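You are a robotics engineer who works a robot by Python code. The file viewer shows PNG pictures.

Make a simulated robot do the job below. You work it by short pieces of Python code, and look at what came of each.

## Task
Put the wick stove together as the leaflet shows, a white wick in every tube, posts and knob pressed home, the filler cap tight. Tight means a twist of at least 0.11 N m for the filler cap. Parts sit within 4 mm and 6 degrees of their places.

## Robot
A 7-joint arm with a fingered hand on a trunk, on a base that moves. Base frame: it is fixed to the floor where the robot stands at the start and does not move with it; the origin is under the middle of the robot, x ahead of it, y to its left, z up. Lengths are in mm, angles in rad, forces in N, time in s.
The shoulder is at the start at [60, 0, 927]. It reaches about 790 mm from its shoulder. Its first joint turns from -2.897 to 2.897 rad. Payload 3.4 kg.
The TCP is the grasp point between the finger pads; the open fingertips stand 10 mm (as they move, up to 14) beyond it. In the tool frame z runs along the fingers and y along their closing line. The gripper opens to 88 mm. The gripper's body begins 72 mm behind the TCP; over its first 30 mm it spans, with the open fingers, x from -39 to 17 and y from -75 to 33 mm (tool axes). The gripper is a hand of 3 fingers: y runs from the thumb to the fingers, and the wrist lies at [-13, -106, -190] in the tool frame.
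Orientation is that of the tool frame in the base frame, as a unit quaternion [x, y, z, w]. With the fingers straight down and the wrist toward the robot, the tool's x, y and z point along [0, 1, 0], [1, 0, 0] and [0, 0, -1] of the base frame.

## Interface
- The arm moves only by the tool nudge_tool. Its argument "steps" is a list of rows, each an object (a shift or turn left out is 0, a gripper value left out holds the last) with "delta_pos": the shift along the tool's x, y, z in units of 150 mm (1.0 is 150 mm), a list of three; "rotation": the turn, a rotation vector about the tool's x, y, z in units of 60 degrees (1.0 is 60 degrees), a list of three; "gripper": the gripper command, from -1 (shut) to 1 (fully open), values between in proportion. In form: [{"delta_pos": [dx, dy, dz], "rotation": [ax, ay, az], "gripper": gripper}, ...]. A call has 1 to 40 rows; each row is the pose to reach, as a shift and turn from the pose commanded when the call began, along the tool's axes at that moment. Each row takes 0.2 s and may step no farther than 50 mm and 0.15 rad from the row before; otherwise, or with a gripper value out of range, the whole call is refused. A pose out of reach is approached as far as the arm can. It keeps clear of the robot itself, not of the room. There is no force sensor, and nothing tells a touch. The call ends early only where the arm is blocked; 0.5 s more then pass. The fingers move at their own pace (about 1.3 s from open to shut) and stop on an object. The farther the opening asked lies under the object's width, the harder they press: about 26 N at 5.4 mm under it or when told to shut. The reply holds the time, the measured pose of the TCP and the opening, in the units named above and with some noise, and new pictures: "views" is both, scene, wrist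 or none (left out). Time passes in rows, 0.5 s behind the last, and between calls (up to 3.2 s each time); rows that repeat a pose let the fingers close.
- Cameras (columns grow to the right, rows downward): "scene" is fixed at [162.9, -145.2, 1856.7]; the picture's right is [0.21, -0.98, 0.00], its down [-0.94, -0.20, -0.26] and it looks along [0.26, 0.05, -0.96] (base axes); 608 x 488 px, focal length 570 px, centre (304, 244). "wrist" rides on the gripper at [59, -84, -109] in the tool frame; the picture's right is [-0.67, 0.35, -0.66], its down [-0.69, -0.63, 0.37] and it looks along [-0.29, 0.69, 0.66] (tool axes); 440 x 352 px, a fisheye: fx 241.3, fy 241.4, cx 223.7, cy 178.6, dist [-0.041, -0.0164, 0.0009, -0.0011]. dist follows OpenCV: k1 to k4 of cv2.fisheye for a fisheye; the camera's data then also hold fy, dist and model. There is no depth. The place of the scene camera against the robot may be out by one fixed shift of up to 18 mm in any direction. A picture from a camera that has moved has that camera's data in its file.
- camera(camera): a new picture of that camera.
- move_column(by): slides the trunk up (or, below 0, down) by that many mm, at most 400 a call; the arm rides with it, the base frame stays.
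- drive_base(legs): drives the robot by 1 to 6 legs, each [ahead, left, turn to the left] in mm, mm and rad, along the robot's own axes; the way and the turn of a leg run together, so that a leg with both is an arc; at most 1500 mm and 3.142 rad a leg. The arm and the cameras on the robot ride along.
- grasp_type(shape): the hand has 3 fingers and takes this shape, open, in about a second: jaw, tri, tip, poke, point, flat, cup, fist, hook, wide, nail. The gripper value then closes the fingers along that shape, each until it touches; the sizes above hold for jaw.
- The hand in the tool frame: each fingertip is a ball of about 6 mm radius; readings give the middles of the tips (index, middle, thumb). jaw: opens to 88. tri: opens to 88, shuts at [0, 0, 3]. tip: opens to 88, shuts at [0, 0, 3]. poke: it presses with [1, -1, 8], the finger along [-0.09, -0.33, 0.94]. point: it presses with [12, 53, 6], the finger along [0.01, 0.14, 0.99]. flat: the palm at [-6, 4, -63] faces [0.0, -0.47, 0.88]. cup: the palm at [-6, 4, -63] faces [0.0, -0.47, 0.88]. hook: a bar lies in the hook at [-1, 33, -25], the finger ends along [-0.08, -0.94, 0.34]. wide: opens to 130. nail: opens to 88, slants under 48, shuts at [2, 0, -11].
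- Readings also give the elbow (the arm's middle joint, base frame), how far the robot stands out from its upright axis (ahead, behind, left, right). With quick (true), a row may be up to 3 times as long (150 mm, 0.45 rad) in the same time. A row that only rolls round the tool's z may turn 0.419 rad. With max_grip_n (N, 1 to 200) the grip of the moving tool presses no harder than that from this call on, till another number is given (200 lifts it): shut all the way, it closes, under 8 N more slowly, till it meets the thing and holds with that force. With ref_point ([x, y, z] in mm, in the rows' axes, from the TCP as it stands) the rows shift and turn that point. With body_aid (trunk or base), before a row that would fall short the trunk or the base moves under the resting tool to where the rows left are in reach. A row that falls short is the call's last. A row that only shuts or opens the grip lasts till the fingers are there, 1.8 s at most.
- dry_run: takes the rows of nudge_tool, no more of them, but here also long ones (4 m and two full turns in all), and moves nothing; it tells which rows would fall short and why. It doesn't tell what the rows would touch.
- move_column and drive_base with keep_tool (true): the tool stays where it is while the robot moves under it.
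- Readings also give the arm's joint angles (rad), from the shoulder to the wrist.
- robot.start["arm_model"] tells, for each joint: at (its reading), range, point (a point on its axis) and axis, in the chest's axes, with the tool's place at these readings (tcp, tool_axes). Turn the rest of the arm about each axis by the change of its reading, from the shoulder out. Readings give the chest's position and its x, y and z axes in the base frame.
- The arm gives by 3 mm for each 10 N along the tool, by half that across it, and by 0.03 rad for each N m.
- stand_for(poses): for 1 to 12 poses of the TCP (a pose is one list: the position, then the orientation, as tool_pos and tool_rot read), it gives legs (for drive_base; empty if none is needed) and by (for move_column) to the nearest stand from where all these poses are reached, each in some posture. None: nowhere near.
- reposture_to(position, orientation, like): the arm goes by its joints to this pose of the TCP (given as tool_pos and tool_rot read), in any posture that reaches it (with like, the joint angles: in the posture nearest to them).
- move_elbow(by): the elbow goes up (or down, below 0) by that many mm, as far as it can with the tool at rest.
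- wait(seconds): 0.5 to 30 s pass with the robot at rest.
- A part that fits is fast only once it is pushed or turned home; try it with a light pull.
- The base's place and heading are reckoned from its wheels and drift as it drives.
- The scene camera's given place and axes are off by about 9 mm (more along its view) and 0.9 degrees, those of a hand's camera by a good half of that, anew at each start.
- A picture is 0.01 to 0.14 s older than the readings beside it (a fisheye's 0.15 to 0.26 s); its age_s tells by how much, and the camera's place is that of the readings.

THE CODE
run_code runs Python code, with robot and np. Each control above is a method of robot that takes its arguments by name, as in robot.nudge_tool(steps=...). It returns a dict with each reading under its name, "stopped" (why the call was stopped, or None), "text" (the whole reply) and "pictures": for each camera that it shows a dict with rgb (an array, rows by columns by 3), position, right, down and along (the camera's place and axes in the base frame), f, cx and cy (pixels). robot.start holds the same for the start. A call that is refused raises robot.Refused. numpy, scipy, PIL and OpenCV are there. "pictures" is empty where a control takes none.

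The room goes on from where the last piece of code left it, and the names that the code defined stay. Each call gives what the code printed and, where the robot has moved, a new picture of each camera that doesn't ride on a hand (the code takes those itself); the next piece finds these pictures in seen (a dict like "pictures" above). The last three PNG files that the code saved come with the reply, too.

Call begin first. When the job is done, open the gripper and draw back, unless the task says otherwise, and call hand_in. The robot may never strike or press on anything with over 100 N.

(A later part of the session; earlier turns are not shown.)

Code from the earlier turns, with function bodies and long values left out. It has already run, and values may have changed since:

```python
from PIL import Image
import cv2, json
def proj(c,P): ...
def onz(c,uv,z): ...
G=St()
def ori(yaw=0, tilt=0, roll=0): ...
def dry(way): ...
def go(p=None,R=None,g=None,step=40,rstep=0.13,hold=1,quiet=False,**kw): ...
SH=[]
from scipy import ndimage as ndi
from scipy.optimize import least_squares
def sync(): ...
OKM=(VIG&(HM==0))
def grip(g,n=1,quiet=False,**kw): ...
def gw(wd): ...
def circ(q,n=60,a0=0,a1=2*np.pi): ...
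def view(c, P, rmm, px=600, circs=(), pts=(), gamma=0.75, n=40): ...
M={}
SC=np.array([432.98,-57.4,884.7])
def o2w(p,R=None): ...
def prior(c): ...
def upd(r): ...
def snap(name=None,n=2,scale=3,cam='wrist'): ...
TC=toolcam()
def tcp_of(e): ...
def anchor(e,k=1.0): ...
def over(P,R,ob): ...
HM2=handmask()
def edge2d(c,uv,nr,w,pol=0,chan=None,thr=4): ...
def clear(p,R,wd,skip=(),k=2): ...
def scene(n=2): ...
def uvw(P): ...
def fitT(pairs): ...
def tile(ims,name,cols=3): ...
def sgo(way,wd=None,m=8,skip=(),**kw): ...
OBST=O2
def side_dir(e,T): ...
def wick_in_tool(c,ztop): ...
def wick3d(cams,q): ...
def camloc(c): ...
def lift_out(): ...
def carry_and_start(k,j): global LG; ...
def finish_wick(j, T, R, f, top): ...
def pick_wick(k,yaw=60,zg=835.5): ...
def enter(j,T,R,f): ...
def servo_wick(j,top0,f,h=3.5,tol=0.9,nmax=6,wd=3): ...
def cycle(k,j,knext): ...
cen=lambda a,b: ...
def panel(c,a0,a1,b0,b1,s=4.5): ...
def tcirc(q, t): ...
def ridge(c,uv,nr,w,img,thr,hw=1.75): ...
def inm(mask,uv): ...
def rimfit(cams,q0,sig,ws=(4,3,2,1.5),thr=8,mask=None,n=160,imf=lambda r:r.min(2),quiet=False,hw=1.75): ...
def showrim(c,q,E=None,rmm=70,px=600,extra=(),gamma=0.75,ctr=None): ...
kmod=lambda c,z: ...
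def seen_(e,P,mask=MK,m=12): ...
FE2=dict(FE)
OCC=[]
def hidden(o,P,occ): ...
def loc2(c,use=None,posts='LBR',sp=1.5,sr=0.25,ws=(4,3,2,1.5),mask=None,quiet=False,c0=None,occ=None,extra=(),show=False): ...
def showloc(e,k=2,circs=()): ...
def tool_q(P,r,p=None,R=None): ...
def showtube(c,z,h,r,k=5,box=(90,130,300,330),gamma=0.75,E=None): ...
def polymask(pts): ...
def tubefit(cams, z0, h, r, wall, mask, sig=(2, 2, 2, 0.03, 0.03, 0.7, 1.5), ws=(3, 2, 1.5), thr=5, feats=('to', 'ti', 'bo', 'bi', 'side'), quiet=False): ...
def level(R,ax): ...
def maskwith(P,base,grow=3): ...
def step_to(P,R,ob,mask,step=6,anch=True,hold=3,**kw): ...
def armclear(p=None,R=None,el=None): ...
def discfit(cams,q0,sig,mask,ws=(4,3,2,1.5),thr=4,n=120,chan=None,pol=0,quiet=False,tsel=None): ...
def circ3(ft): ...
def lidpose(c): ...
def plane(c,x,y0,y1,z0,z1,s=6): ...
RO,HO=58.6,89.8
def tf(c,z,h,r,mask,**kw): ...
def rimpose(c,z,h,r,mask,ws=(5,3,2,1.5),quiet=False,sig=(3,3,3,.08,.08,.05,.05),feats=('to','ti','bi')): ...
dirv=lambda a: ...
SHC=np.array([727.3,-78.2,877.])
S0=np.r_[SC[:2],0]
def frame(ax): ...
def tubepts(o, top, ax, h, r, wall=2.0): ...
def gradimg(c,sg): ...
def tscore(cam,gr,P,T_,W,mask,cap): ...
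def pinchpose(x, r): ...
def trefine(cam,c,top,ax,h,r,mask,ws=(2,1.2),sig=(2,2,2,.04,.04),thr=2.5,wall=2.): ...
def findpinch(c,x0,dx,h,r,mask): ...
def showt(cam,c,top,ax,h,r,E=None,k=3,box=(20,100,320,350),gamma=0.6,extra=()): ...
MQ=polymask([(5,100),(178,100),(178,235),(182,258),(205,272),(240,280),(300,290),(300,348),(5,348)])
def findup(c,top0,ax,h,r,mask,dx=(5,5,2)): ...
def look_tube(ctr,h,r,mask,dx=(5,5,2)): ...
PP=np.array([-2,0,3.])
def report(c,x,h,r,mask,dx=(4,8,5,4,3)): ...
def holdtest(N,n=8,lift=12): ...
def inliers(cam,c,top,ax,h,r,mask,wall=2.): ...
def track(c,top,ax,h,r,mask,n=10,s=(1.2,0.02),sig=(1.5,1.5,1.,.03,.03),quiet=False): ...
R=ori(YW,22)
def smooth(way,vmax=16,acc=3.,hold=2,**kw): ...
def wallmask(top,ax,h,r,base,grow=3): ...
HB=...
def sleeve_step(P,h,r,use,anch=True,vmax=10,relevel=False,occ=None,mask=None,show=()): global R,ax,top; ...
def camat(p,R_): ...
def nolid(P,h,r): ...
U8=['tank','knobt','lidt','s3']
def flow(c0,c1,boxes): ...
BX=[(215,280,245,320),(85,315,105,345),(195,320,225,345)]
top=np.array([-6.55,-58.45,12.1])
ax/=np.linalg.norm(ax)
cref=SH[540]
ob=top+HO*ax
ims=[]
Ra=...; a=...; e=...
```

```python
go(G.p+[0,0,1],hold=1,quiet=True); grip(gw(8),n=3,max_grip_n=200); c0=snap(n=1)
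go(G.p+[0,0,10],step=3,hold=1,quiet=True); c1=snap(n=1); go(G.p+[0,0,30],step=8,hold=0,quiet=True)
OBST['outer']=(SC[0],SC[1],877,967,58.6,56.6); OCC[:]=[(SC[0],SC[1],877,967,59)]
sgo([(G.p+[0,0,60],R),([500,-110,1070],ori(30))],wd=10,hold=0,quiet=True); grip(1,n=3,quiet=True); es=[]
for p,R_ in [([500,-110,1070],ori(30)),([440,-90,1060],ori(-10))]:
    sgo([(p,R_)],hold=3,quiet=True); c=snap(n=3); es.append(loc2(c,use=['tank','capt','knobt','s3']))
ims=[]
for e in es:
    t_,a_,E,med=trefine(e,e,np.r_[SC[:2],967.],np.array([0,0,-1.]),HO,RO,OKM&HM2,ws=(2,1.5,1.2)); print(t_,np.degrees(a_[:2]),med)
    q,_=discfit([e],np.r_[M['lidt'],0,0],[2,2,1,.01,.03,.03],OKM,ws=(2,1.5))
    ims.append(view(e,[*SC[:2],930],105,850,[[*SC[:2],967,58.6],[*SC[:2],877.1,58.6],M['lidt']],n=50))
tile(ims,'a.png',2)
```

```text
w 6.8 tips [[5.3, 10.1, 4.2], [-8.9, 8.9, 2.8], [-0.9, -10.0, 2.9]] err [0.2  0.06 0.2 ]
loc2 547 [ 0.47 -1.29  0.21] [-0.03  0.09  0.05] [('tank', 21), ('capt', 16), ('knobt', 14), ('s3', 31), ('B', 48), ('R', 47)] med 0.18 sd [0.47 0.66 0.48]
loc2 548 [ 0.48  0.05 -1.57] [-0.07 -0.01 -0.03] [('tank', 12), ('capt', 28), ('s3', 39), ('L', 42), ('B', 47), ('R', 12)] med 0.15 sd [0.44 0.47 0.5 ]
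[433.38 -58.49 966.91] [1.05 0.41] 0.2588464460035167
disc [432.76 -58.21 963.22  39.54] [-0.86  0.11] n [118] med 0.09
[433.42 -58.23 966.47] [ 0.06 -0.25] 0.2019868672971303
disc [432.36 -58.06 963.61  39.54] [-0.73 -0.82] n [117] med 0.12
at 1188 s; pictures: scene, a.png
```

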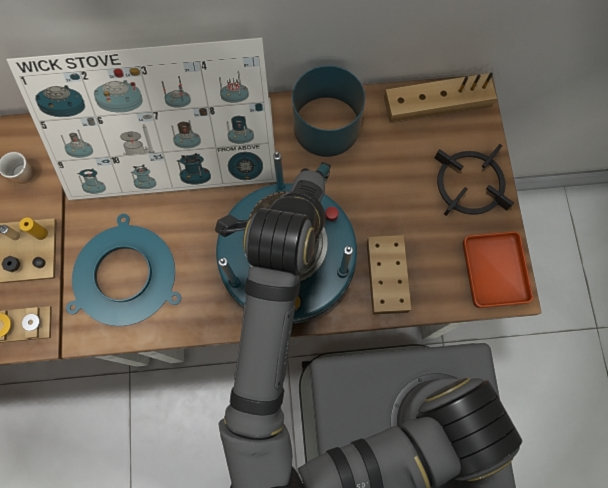

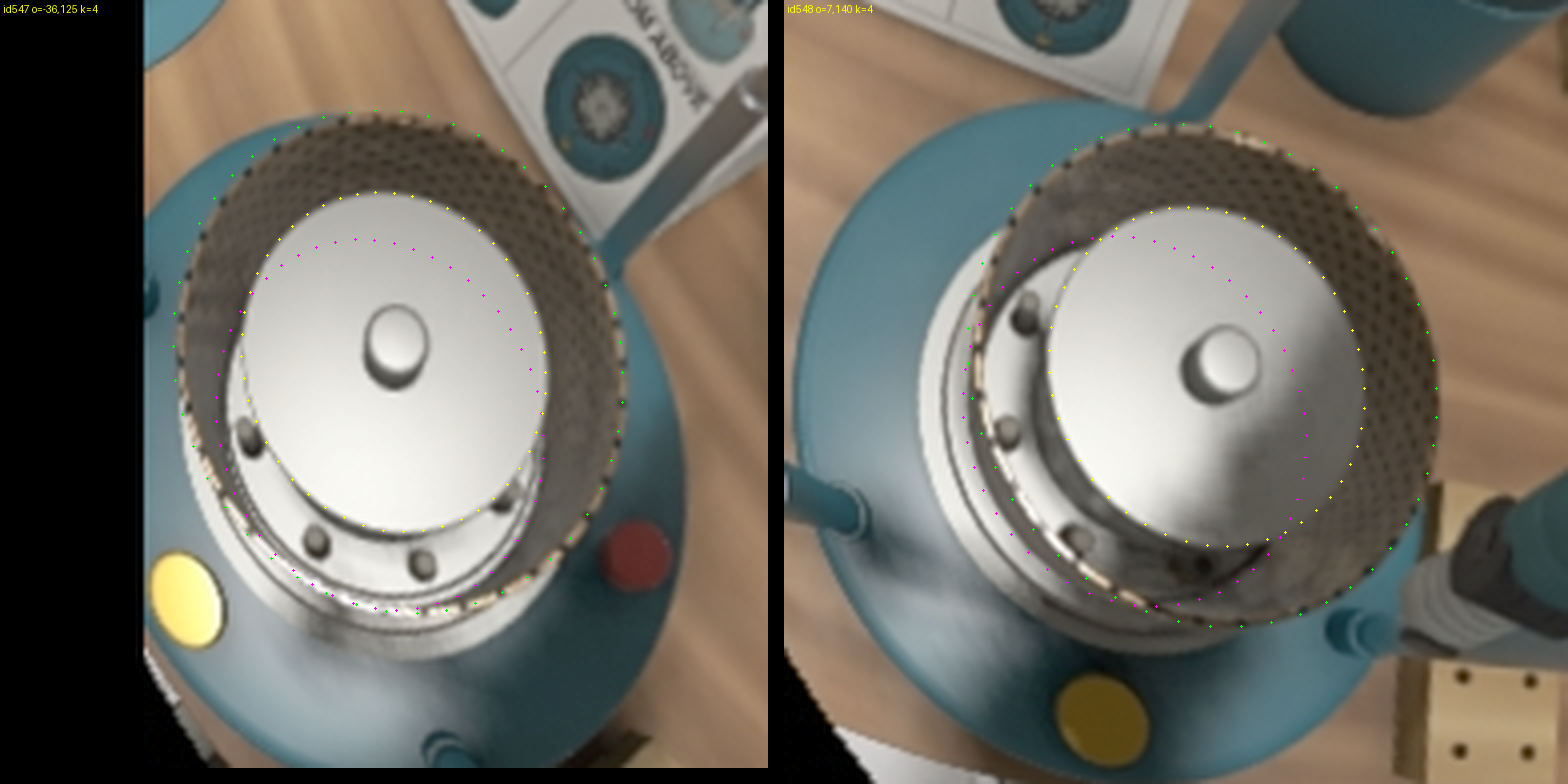

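```python
sc=scene()
for uv in [(315,354),(490,344)]:
    print(uv,[uvw(onz(sc,np.array(uv,float),z)).round().tolist() for z in (800,850,900,950)])
print('old platform',[uvw(onz(sc,np.array((250,422.)),z)).round().tolist() for z in (580,630,680,730)],'old base',[uvw(onz(sc,np.array((330,387.)),z)).round().tolist() for z in (200,300,400)])
b=G.last['robot x, y, heading']; print(uvw(o2w(np.r_[b[:2],0],G.oR)[0]),G.last['stands out'],G.last['chest position'])
print('leg',[uvw(onz(sc,np.array(uv,float),z)).round().tolist() for uv,z in (((425,338),0),((440,338),0),((423,325),0))])
for yaw in (-43,-73,-103,-133,-163):
    R_=ori(yaw,22); d_=dirv(yaw); way=[(SHC+68*d_+[0,0,60],R_),(SHC+68*d_+[0,0,-9],R_),(SHC+68*d_+[0,0,150],R_),(S0+[130,-130,1125]+68*dirv(-43),ori(-43,22)),(S0+68*dirv(-43)+[0,0,1125],ori(-43,22))]
    print(yaw,dry(way).split('\n')[0],clear(*way[1],24,('shield',),2))
Image.fromarray(sc['rgb'][280:488,240:600]).resize((1440,832),Image.LANCZOS).save('a.png')
```

```text
(315, 354) [[204.0, -217.0, 800.0], [199.0, -216.0, 850.0], [195.0, -214.0, 900.0], [190.0, -213.0, 950.0]]
(490, 344) [[191.0, -534.0, 800.0], [187.0, -517.0, 850.0], [183.0, -501.0, 900.0], [179.0, -485.0, 950.0]]
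old platform [[96.0, -71.0, 580.0], [96.0, -76.0, 630.0], [97.0, -81.0, 680.0], [97.0, -85.0, 730.0]] old base [[164.0, -264.0, 200.0], [160.0, -259.0, 300.0], [157.0, -255.0, 400.0]]
[  12.2  -391.48    0.29] [436.0, 279.0, 317.0, 278.0] [125.2, -367.0, 1082.9]
leg [[293.0, -592.0, 0.0], [289.0, -640.0, 0.0], [335.0, -592.0, 0.0]]
-43 would fall short: row 1, 2, 3, 4 (row 1: the arm is stretched; short by 41.0 mm and 0.07 rad; another posture of the arm reaches the last pose; with body_aid the robot looks for a place from which the rows are in reach) [(89.0, 'cam', 'leaflet'), (92.4, 'fing', 'table')]
-73 would fall short: row 1, 2, 3 (row 1: the arm is stretched; short by 18.0 mm and 0.07 rad; another posture of the arm reaches the last pose; with body_aid the robot looks for a place from which the rows are in reach) [(92.4, 'fing', 'table'), (107.0, 'thumb', 'table')]
-103 would fall short: row 3 (row 3: the arm is stretched; short by 79.0 mm and 0.0 rad; another posture of the arm reaches the last pose; with body_aid the robot looks for a place from which the rows are in reach) [(92.4, 'fing', 'table'), (107.0, 'thumb', 'table')]
-133 would fall short: row 3 (row 3: joint 6 at its end (1 is at the shoulder); short by 39.0 mm and 0.0 rad; another posture of the arm reaches the last pose; with body_aid the robot looks for a place from which the rows are in reach) [(92.4, 'fing', 'table'), (105.6, 'palm', 'leaflet')]
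-163 would fall short: row 1, 2, 3, 4 (row 1: joint 7 at its end (1 is at the shoulder); short by 8.0 mm and 0.07 rad; another posture of the arm reaches the last pose; with body_aid the robot looks for a place from which the rows are in reach) [(71.4, 'fing', 'tank'), (73.4, 'palm', 'postB')]
at 1192 s; pictures: scene, a.png
```

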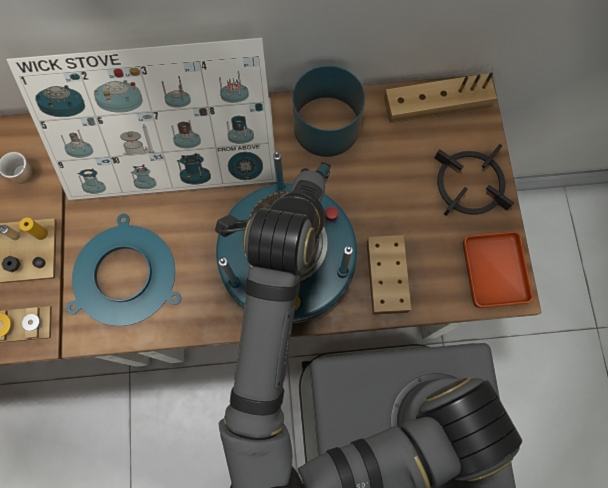

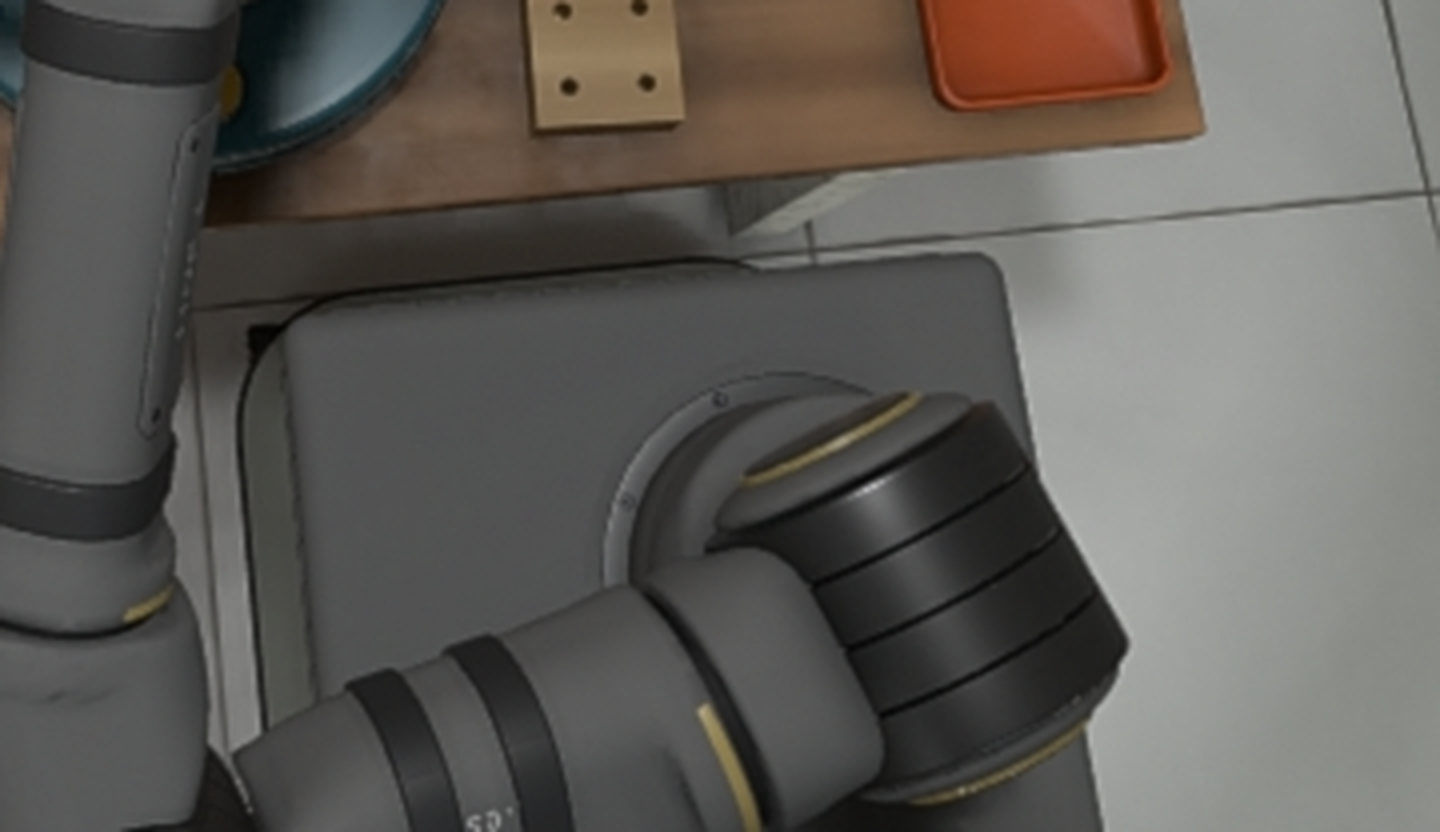

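```python
sgo([([500,-190,1100],ori(0))],hold=1,quiet=True)
r=robot.drive_base(legs=[[0,90,0],[33,0,0]]); upd(r); sync(); print(r['stopped'],G.p,r['robot x, y, heading'])
U9=['tank','capt','knobt','s3','lidt']; prs=[]
for p,R_ in [([500,-110,1075],ori(20)),([470,-60,1065],ori(-10))]:
    sgo([(p,R_)],hold=3,quiet=True); c=snap(n=3); e=loc2(c,use=U9,occ=[(SC[0],SC[1],877,960,59)],sp=3,sr=0.4,ws=(6,4,3,2,1.5)); prs.append((c,e))
fitT(prs); sync()
W0=np.array([615,-215,0.])
for yaw in (-73,-90,-103):
    R_=ori(yaw,22); d_=dirv(yaw); way=[(np.array([600,-200,1060.]),ori(-43,22)),(SHC+68*d_+[0,0,40],R_),(SHC+68*d_+[0,0,-9],R_),(SHC+68*d_+[0,0,15],R_),(W0+68*d_+[0,0,900],R_),(W0+[0,0,1125]+68*dirv(-43),ori(-43,22)),(S0+68*dirv(-43)+[0,0,1125],ori(-43,22)),(S0+68*dirv(-43)+[0,0,975],ori(-43,22))]
    print(yaw,dry(way).split('\n')[0])
```

```text
None [ 502.52  -96.85 1099.89] [129.6, -277.2, 0.287]
loc2 549 [1.44 1.26 0.23] [-0.03  0.01  0.06] [('tank', 34), ('capt', 25), ('knobt', 14), ('s3', 33), ('lidt', 60), ('B', 48), ('R', 38)] med 0.17 sd [0.33 0.35 0.28]
loc2 550 [ 1.1   1.01 -1.46] [0.05 0.01 0.05] [('tank', 16), ('capt', 15), ('s3', 37), ('lidt', 49), ('L', 46), ('B', 47), ('R', 47)] med 0.16 sd [0.38 0.34 0.31]
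rot [[-0.03  0.01  0.73]
 [ 0.05  0.01  0.72]]
t [[-0.75 -3.    0.53]
 [-1.01 -3.24 -1.17]]
T [-0.88 -3.12 -0.32] 0.7269427163376869
-73 every row is in reach
-90 every row is in reach
-103 every row is in reach
at 1207 s; pictures: scene
```

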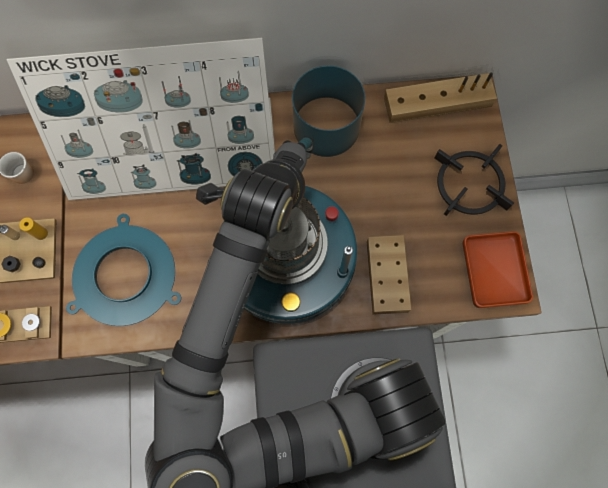

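```python
YW=-95; R=ori(YW,22); d=dirv(YW); grip(gw(24),n=1,quiet=True)
sgo([([600,-200,1060],ori(-43,22))],wd=24,hold=0,quiet=True,step=30); print(armclear())
sgo([(SHC+68*d+[-15,0,80],R)],wd=24,hold=3,quiet=True,step=25); print(armclear(),G.last['joint angles']); cS0=snap(n=3)
assert armclear()[0][0][0]>60
sgo([(SHC+68*d+[0,0,25],R)],wd=24,hold=3,quiet=True,step=15); print(armclear(),G.last['joint angles']); cS1=snap(n=3)
HS,RS=117,69.5; ims=[]
for c in (cS0,cS1):
    p_,R_=c['cmd']; ims.append(showt(TC,c,R_.inv().apply(SHC-p_),R_.inv().apply([0,0,-1.]),HS,RS,k=3))
tile(ims,'a.png',2)
```

```text
([(181.7, 'postL'), (192.3, 'postR')], array([ 295.,  -57., 1216.]))
([(101.4, 'postR'), (113.7, 'lidk')], array([ 391.,  -93., 1136.])) [-0.536, 1.384, -1.564, 1.023, 1.147, 1.635, 1.44]
([(73.0, 'postR'), (88.9, 'postB')], array([ 399., -105., 1111.])) [-0.478, 1.484, -1.515, 0.942, 1.21, 1.56, 1.491]
at 1216 s; pictures: scene, a.png
```

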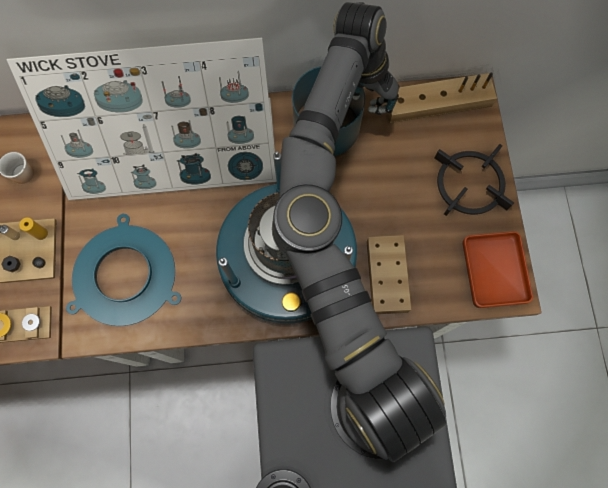

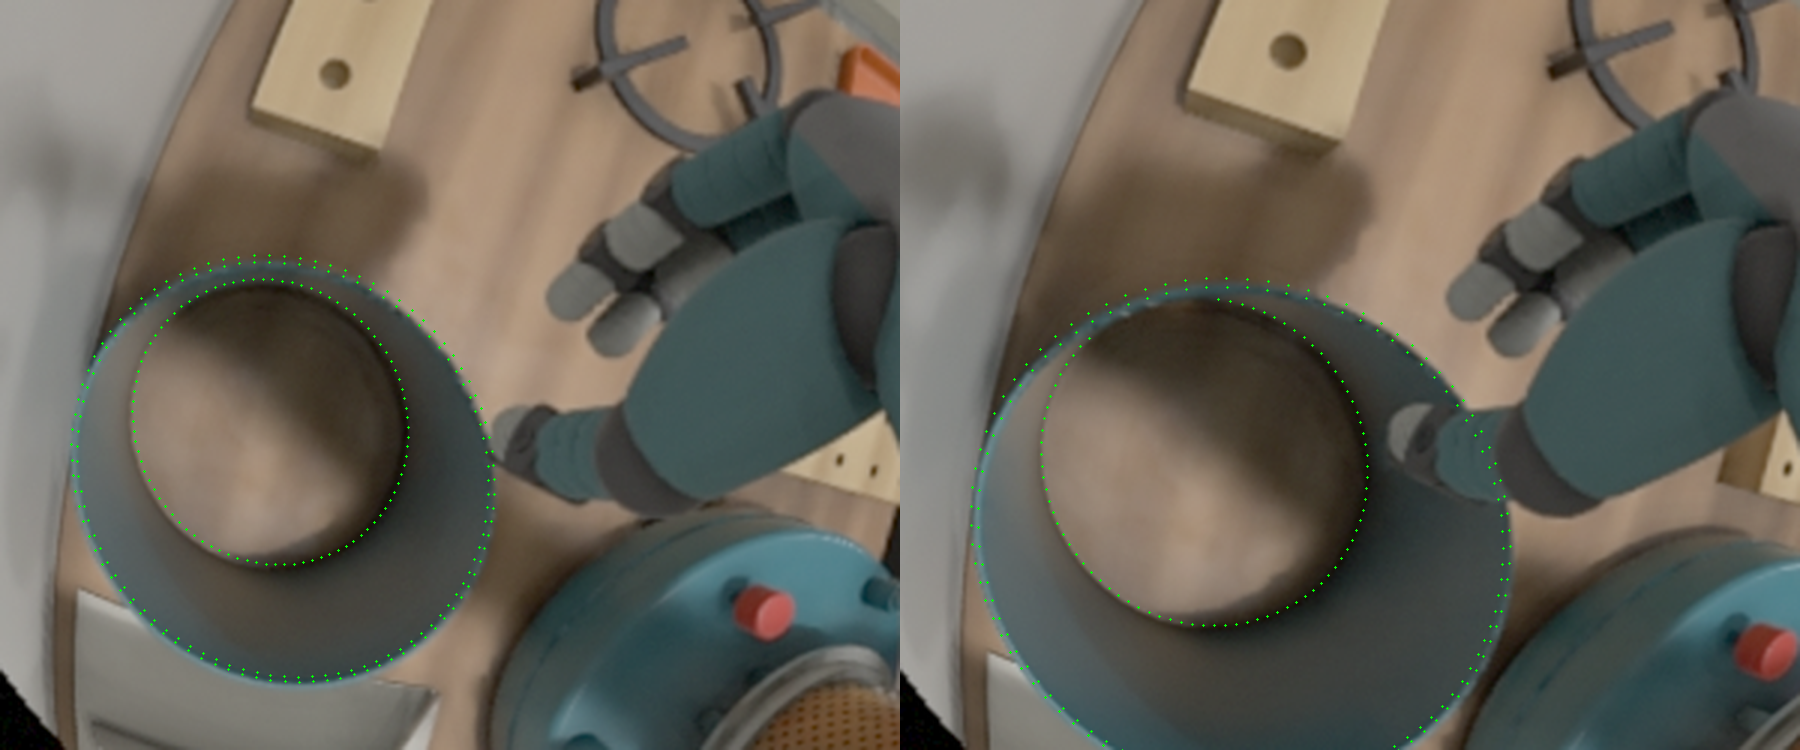

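```python
p0,R0=G.p.copy(),G.R
r=robot.move_elbow(by=50); upd(r); print(r['elbow'],G.mp-G.p,r['joint angles'],armclear())
def fitsize(cams,masks,ctr,h,r,ws=(5,3,2,1.5,1.2),sp=1.2):
    n=len(cams); z=np.r_[ctr[:2],h,r,np.zeros(3*n)]; dn=np.array([0,0,-1.])
    pts=lambda z,i:tubepts(cams[i]['position'],np.r_[z[:2],760.2+z[2]]+z[4+3*i:7+3*i],dn,z[2],z[3])
    for w_ in ws:
        D=[]
        for i,(c,mk) in enumerate(zip(cams,masks)):
            P,T_,W=pts(z,i); uv=proj(c,P); tg=proj(c,P+0.5*T_)-uv; tg/=np.linalg.norm(tg,axis=1)[:,None]+1e-9; nr=np.c_[tg[:,1],-tg[:,0]]
            ok,e=edge2d(c,uv,nr,w_,thr=3); ok&=inm(mk,uv)&(W>0); ok[90:180]=False; D.append((ok,e,nr))
        rr=lambda z:np.concatenate([((proj(cams[i],pts(z,i)[0])-e)*nr).sum(1)[ok] for i,(ok,e,nr) in enumerate(D)])
        z=least_squares(lambda z:np.r_[np.sign(rr(z))*np.sqrt(np.log1p((rr(z)/0.4)**2))*0.8,z[4:]/sp],z).x
    print(z[:4],z[4:].reshape(-1,3).round(1).tolist(),np.median(abs(rr(z)))); return z
cams=[prior(SH[i]) for i in (468,537,536,cS0['id'],cS1['id'])]; z=fitsize(cams,[OKM,HB,HB,MQ,MQ],SHC,117,69.5)
tile([showt(e,e,np.r_[z[:2],760.2+z[2]]+z[4+3*i:7+3*i],np.array([0,0,-1.]),z[2],z[3],k=k,box=b) for i,e,k,b in [(0,cams[0],5,(70,35,230,185)),(4,cams[4],3,(20,100,320,350))]],'a.png',2)
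```

```text
[400.0, -118.2, 1155.7] [ 0.4   1.78 -1.62] [-0.415, 1.257, -1.089, 0.942, 0.764, 1.4, 1.6] ([(107.7, 'postR'), (111.6, 'postB')], array([ 401., -116., 1155.]))
[727.13 -76.3  114.75  69.22] [[0.2, -0.1, 1.2], [0.4, 0.1, -1.1], [0.4, 0.4, -0.2], [0.1, 0.0, -0.8], [-1.2, -0.5, 2.3]] 0.2054419301765347
at 1217 s; pictures: scene, a.png
```

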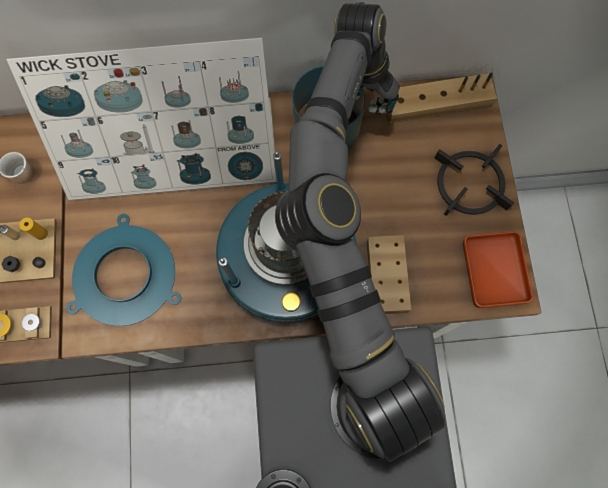

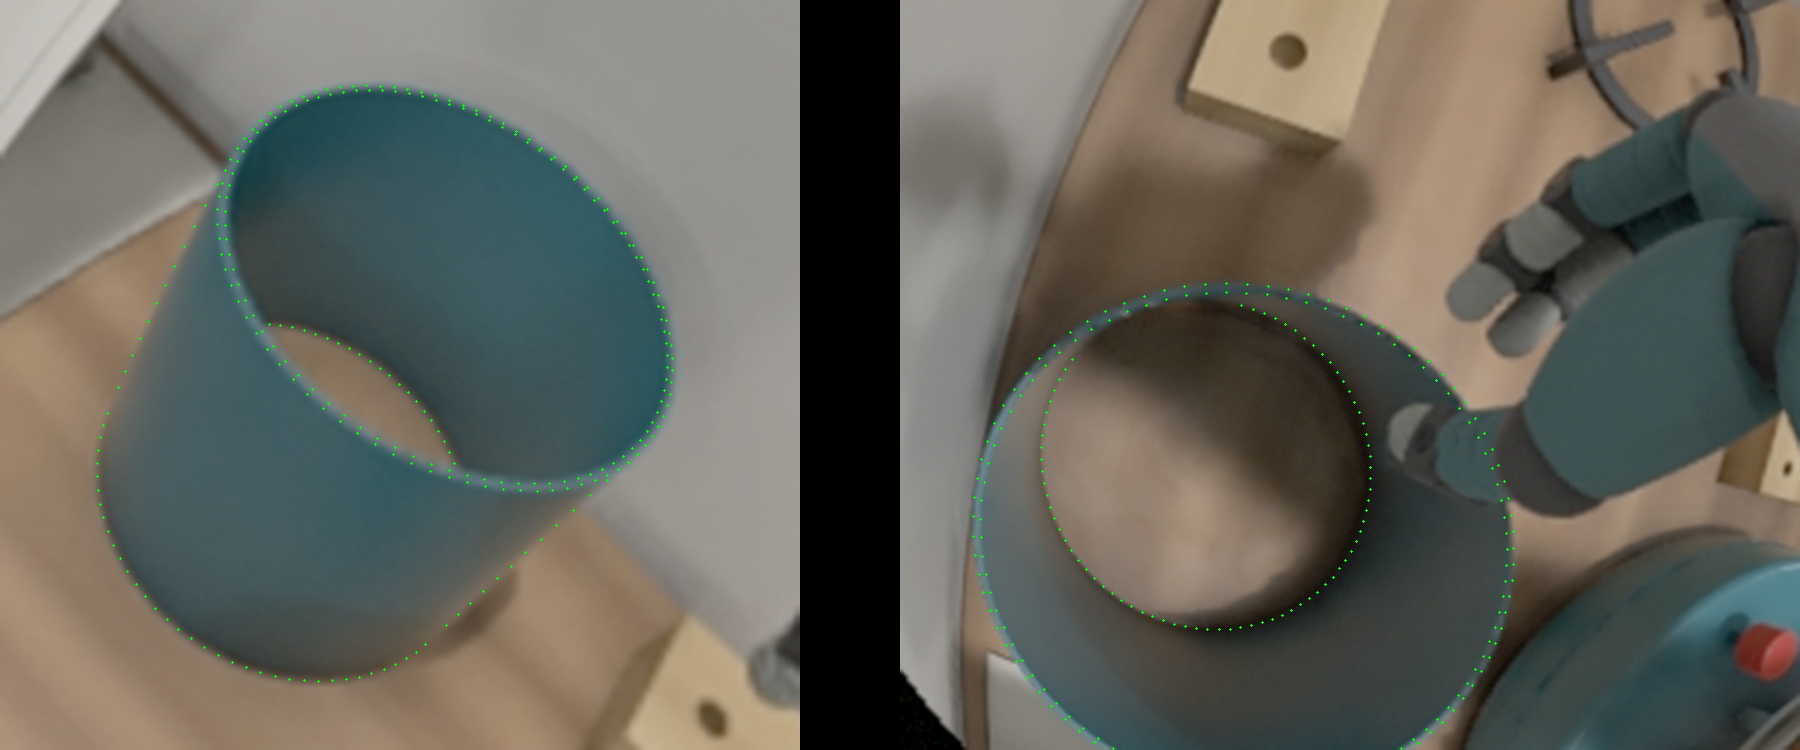

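```python
HS,RS=115.,69.4; R=ori(YW,23)
go(SHC+68*d+[0,0,22],R,hold=2,quiet=True); ctr,im0=look_tube(np.array([726.5,-76.8,876.5]),HS,RS,MQ,(4,4,3)); print(ctr)
go(over(ctr+68.4*d+[0,0,10],R,PP),R,step=8,hold=0,quiet=True); go(over(ctr+68.4*d+[0,0,-14],R,PP),R,step=6,hold=3,quiet=True); print(armclear())
c2_,im1=look_tube(ctr,HS,RS,MQ,(3,3,2)); print(c2_-ctr)
go(over(c2_+68.4*d+[0,0,-14],R,PP),R,hold=2,quiet=True); ctr=c2_
cs=holdtest(10,n=5,lift=14)
ims=[]; x=[23,0,0,13,-2]
for c in cs[1:]:
    x,top,ax,im=report(c,x,HS,RS,MQ,dx=(6,10,6,4,3)); top,ax=track(c,top,ax,HS,RS,MQ,n=5); ims.append(showt(TC,c,top,ax,HS,RS,k=2).crop((0,120,600,500)))
tile(ims,'a.png',3)
```

```text
up [-0.9 -1.  -1.6] n 140 med 0.15
[725.63 -76.43 878.37]
([(94.6, 'postB'), (94.9, 'postR')], array([ 404., -117., 1144.]))
up [-0.25  0.94 -0.34] n 116 med 0.17
[-0.34 -0.98 -0.05]
w 0.0 tips [[5.6, 2.1, 3.3], [-9.0, 4.1, 2.8], [0.6, -7.5, 2.4]] err [ 0.47  0.92 -1.  ]
1226.8 [[6.2, 3.7, 3.9], [-9.0, 4.1, 2.8], [1.2, -7.2, 1.6]] 0.0
1228.5 [[6.2, 3.7, 3.9], [-9.0, 4.1, 2.8], [1.2, -7.2, 1.6]] 0.0
1230.2 [[6.2, 3.7, 3.9], [-9.0, 4.1, 2.8], [1.2, -7.2, 1.6]] 0.0
1231.9 [[6.2, 3.7, 3.9], [-9.0, 4.1, 2.8], [1.2, -7.2, 1.6]] 0.0
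1233.6 [[6.2, 3.7, 3.9], [-9.0, 4.1, 2.8], [0.2, -6.9, 2.2]] 0.0
w 23.7 tips [[4.4, 18.1, 3.2], [-9.2, 17.5, 2.8], [-0.4, -18.5, 2.5]] err [-1.03  1.11 -1.3 ]
pinch [24.56 -3.15  0.91 15.49 -1.16] score 79.0 top [ -6.27 -69.61  16.76] n 125 med 0.16
   world tilt [0.93 1.39] bot [723.74 -78.09 777.9 ] in tool [ -3.49 -22.98 121.84]
track 104 0.17 top [ -6.26 -69.55  16.7 ] bot [ -3.45 -22.98 121.81] tilt [ 1.4 23.9]
pinch [24.42 -2.87  1.14 15.7  -0.87] score 78.1 top [ -5.55 -69.42  16.41] n 119 med 0.2
   world tilt [0.73 1.26] bot [724.22 -78.04 778.13] in tool [ -3.01 -23.16 121.67]
track 93 0.21 top [ -5.53 -69.39  16.37] bot [ -2.99 -23.17 121.64] tilt [ 1.27 23.7 ]
pinch [24.42 -2.84  1.13 15.68 -0.86] score 77.8 top [ -5.58 -69.46  16.38] n 121 med 0.19
   world tilt [0.75 1.29] bot [724.23 -78.05 778.17] in tool [ -3.   -23.16 121.62]
track 95 0.18 top [ -5.57 -69.46  16.38] bot [ -3.   -23.16 121.61] tilt [ 1.28 23.75]
pinch [26.72 -2.64  2.28 18.76 -1.62] score 78.9 top [ -5.56 -69.71  16.2 ] n 100 med 0.38
   world tilt [2.54 2.09] bot [725.57 -81.62 778.59] in tool [ -1.36 -20.16 119.89]
track 74 0.21 top [ -5.12 -68.76  15.91] bot [ -2.74 -23.04 121.4 ] tilt [ 1.18 23.43]
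pinch [26.72 -2.66  2.26 18.67 -1.69] score 78.5 top [ -5.5  -69.69  16.21] n 95 med 0.29
   world tilt [2.53 2.07] bot [725.58 -81.61 778.57] in tool [ -1.35 -20.16 119.91]
track 99 0.19 top [ -5.57 -69.52  16.36] bot [ -3.01 -23.15 121.56] tilt [ 1.27 23.79]
pinch [25.56 -3.73  2.23 16.72 -3.22] score 82.1 top [ -6.41 -69.61  16.45] n 122 med 0.16
   world tilt [0.7  1.92] bot [724.69 -77.82 778.2 ] in tool [ -2.57 -23.42 121.7 ]
track 101 0.18 top [ -6.36 -69.55  16.42] bot [ -2.56 -23.4  121.68] tilt [ 1.89 23.67]
at 1236 s; pictures: scene, a.png
```

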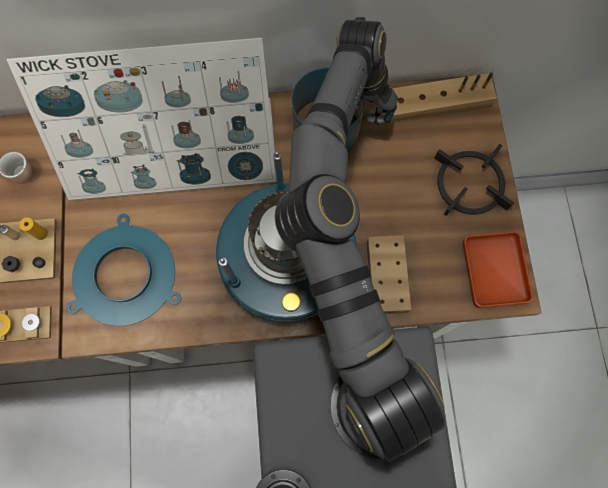

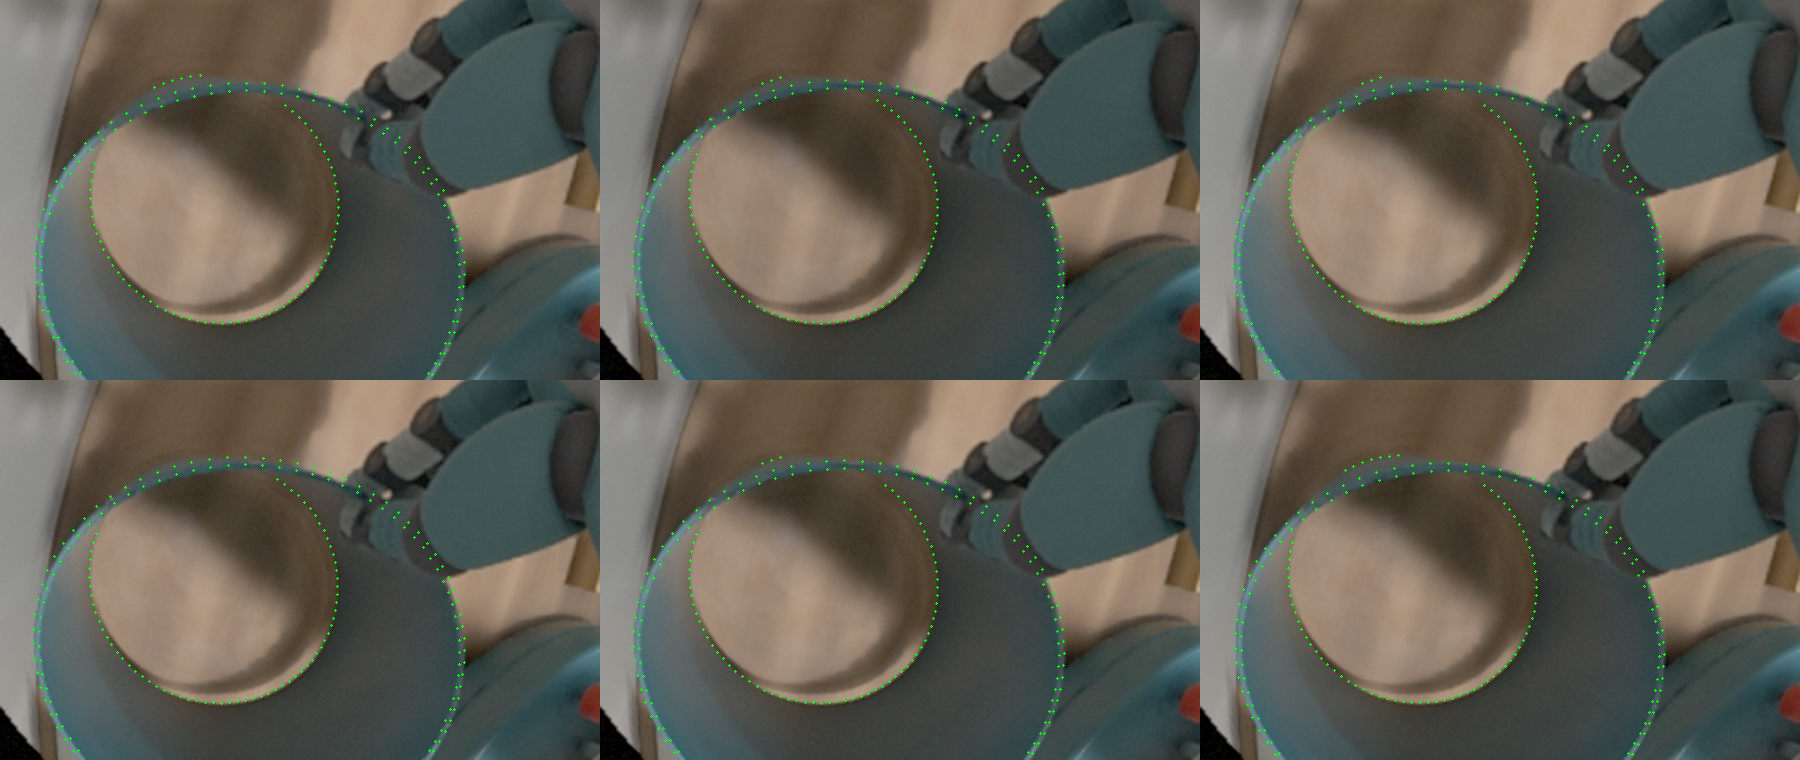

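```python
ctr,im0=look_tube(np.array([724.5,-78,878.3]),HS,RS,MQ,(4,4,2)); print(ctr)
R=ori(YW,24); go(over(ctr+68.4*d+[0,0,-12.3],R,PP),R,step=4,hold=2,quiet=True)
grip(-1,n=3,max_grip_n=10); OBST.pop('shield')
go(G.p+[0,0,14],step=4,hold=2,quiet=True); c=snap(n=2); x,top,ax,im=report(c,[24,0,0,12.5,-1.5],HS,RS,MQ,dx=(3,8,4,3,2)); top,ax=track(c,top,ax,HS,RS,MQ); ims=[showt(TC,c,top,ax,HS,RS,k=2)]
ob=top+HS*ax; assert np.degrees(np.hypot(*R.apply(ax)[:2]))<5 and x[3]>9.5
smooth([(over(W0+[0,0,782],R,ob),R)],vmax=20,hold=3); c=snap(n=2); top,ax=track(c,top,ax,HS,RS,MQ); ims.append(showt(TC,c,top,ax,HS,RS,k=2)); print(G.last['fingertips'],armclear()); tile(ims,'a.png',2)
```

```text
up [-2.28 -1.7   0.46] n 104 med 0.16
[722.38 -76.07 878.54]
w 0.2 tips [[5.6, 3.9, 3.3], [-10.5, 5.9, 3.1], [-0.2, -5.4, 1.7]] err [-0.62  0.38 -1.41]
pinch [25.74  2.41 -0.2   9.92  0.48] score 82.6 top [  0.86 -66.19  22.62] n 113 med 0.16
   world tilt [1.86 0.08] bot [725.08 -79.99 774.3 ] in tool [  1.03 -16.04 126.11]
track 102 0.18 top [  0.47 -66.34  20.62] bot [  1.31 -15.98 124.01] tilt [ 0.42 25.97]
track 96 0.16 top [  1.87 -66.36  21.08] bot [  3.08 -16.17 124.54] tilt [ 0.6  25.88]
[[5.6, 3.9, 3.3], [-8.9, 5.4, 3.3], [-0.2, -5.4, 1.7]] ([(126.4, 'postR'), (164.1, 'outer')], array([ 350., -111., 1229.]))
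at 1244 s; pictures: scene, a.png
```

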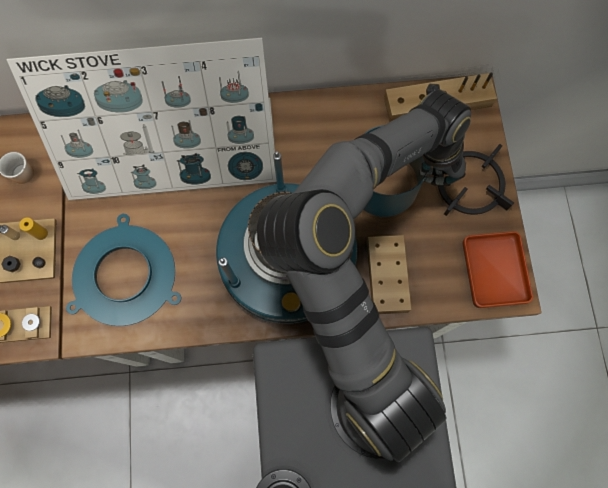

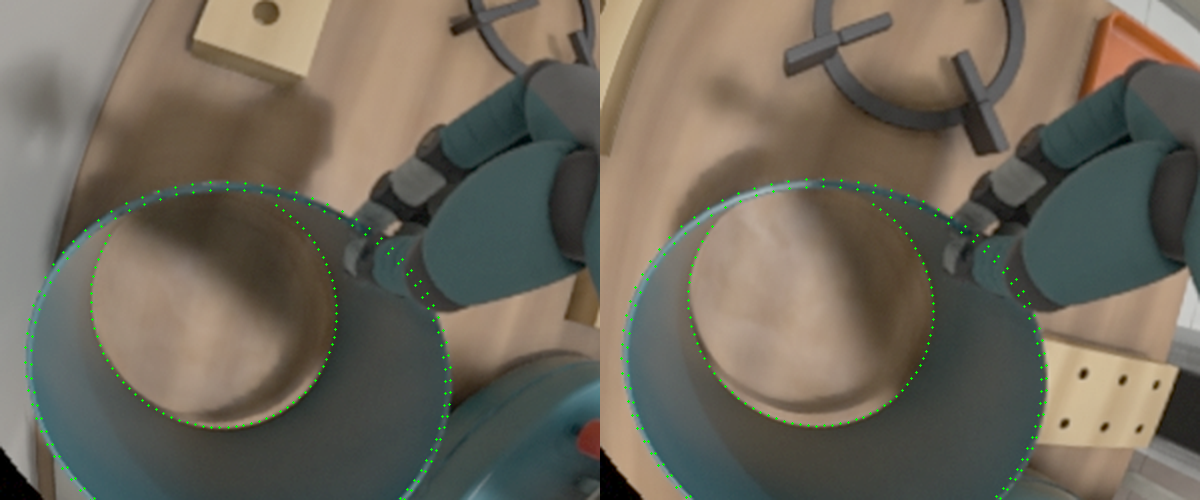

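```python
YW=-43; d=dirv(YW); R=level(ori(YW,26),ax); ob=top+HS*ax
way=[(over(W0+[0,0,785],R,ob),R),(over(W0+[0,0,1018],R,ob),R),(over(S0+[0,0,1018],R,ob),R),(over(S0+[0,0,869],R,ob),R)]
t_=dry(way).split('\n')[0]; print(t_); assert t_.startswith('every')
smooth(way[:1],vmax=16,hold=3); c=snap(n=2); top0=top.copy(); top,ax=track(c,top,ax,HS,RS,MQ,s=(2,0.025)); ims=[showt(TC,c,top,ax,HS,RS,k=2,box=(0,0,440,352))]; print(G.last['fingertips'],armclear(),G.last['joint angles'])
assert abs(top[2]-top0[2])<2.5 and np.degrees(np.hypot(*R.apply(ax)[:2]))<4
smooth(way[1:3],vmax=22,hold=3); c2=snap(n=2); top,ax=track(c2,top,ax,HS,RS,MQ,s=(2,0.025)); ims.append(showt(TC,c2,top,ax,HS,RS,k=2,box=(0,0,440,352))); print(G.last['t'],G.last['fingertips'],armclear(),G.last['joint angles']); tile(ims,'a.png',2)
```

```text
every row is in reach
track 105 0.19 top [  3.85 -65.9   21.82] bot [  3.13 -15.06 124.97] tilt [-0.36 26.24]
[[5.6, 3.9, 3.3], [-8.9, 5.4, 3.3], [0.3, -6.8, 1.9]] ([(150.0, 'postR'), (186.1, 'outer')], array([ 385., -154., 1236.])) [-0.314, 0.897, -0.89, 1.545, 0.682, 0.899, 0.33]
track 101 0.2 top [  3.23 -66.03  21.62] bot [  3.9  -15.46 124.91] tilt [ 0.33 26.09]
1258.6 [[5.6, 3.9, 3.3], [-8.9, 5.4, 3.3], [0.6, -5.7, 2.2]] ([(288.3, 'postR'), (304.9, 'postB')], array([ 162., -165., 1329.])) [-1.888, 0.433, -1.986, 1.831, 0.241, 1.393, 0.909]
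at 1259 s; pictures: scene, a.png
```

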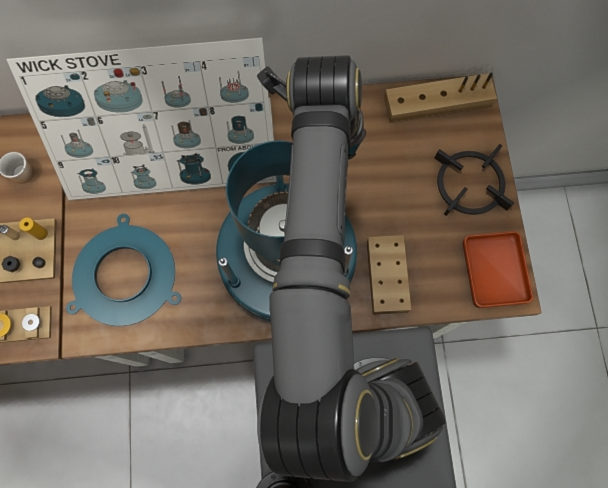

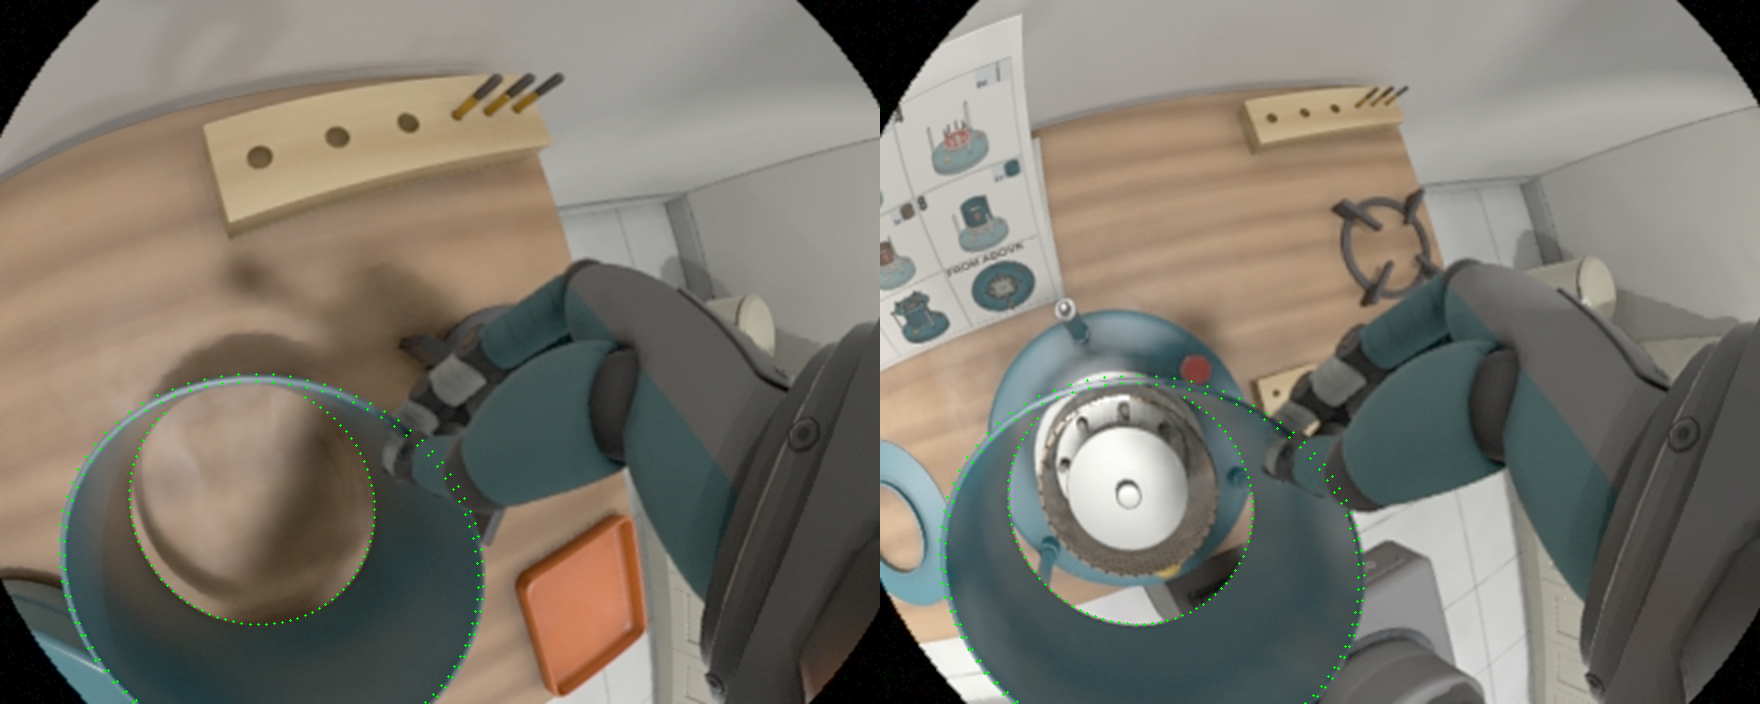

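```python
U8=['tank','tank2','knobt','lidt']
e=loc2(c2,use=U8,mask=wallmask(top,ax,HS,RS,HB),occ=[],ws=(5,4,3,2,1.5)); anchor(e)
ims=[sleeve_step(np.r_[SC[:2],zz],HS,RS,U8,relevel=True,occ=[],show=[M['lidt'],[*SC[:2],966.7,58.6]]) for zz in (990,976)]; tile(ims,'a.png',2)
```

```text
loc2 566 [ 0.57 -0.08 -0.57] [-0.02  0.26 -0.07] [('tank', 28), ('tank2', 31), ('knobt', 10), ('lidt', 59), ('L', 17), ('B', 44)] med 0.14 sd [0.47 0.5  0.38]
anchor [-0.05 -0.39 -1.54] [ 0.16  0.51 -0.36]
track 103 0.18 top [  3.07 -66.02  21.72] bot [  3.6  -15.56 125.05] tilt [ 0.27 26.03]
loc2 567 [ 0.32 -0.09 -0.59] [-0.07  0.11 -0.02] [('tank', 24), ('tank2', 31), ('knobt', 11), ('lidt', 60), ('L', 5), ('B', 44)] med 0.16 sd [0.41 0.45 0.34]
   t 1260.7 foot err [-0.14 -0.24 -0.67] tilt [0.13 0.01] hand vis-cmd [-0.07 -0.02 -0.42]
track 101 0.17 top [  4.76 -65.94  22.05] bot [  2.52 -14.92 125.09] tilt [-1.11 26.34]
loc2 568 [ 0.37 -0.03 -1.13] [-0.02  0.21  0.02] [('tank', 16), ('tank2', 30), ('knobt', 10), ('lidt', 59), ('B', 44)] med 0.16 sd [0.42 0.43 0.34]
   t 1262.4 foot err [ 0.59 -1.33 -0.01] tilt [-0.61 -1.26] hand vis-cmd [0.85 0.03 0.41]
at 1262 s; pictures: scene, a.png
```

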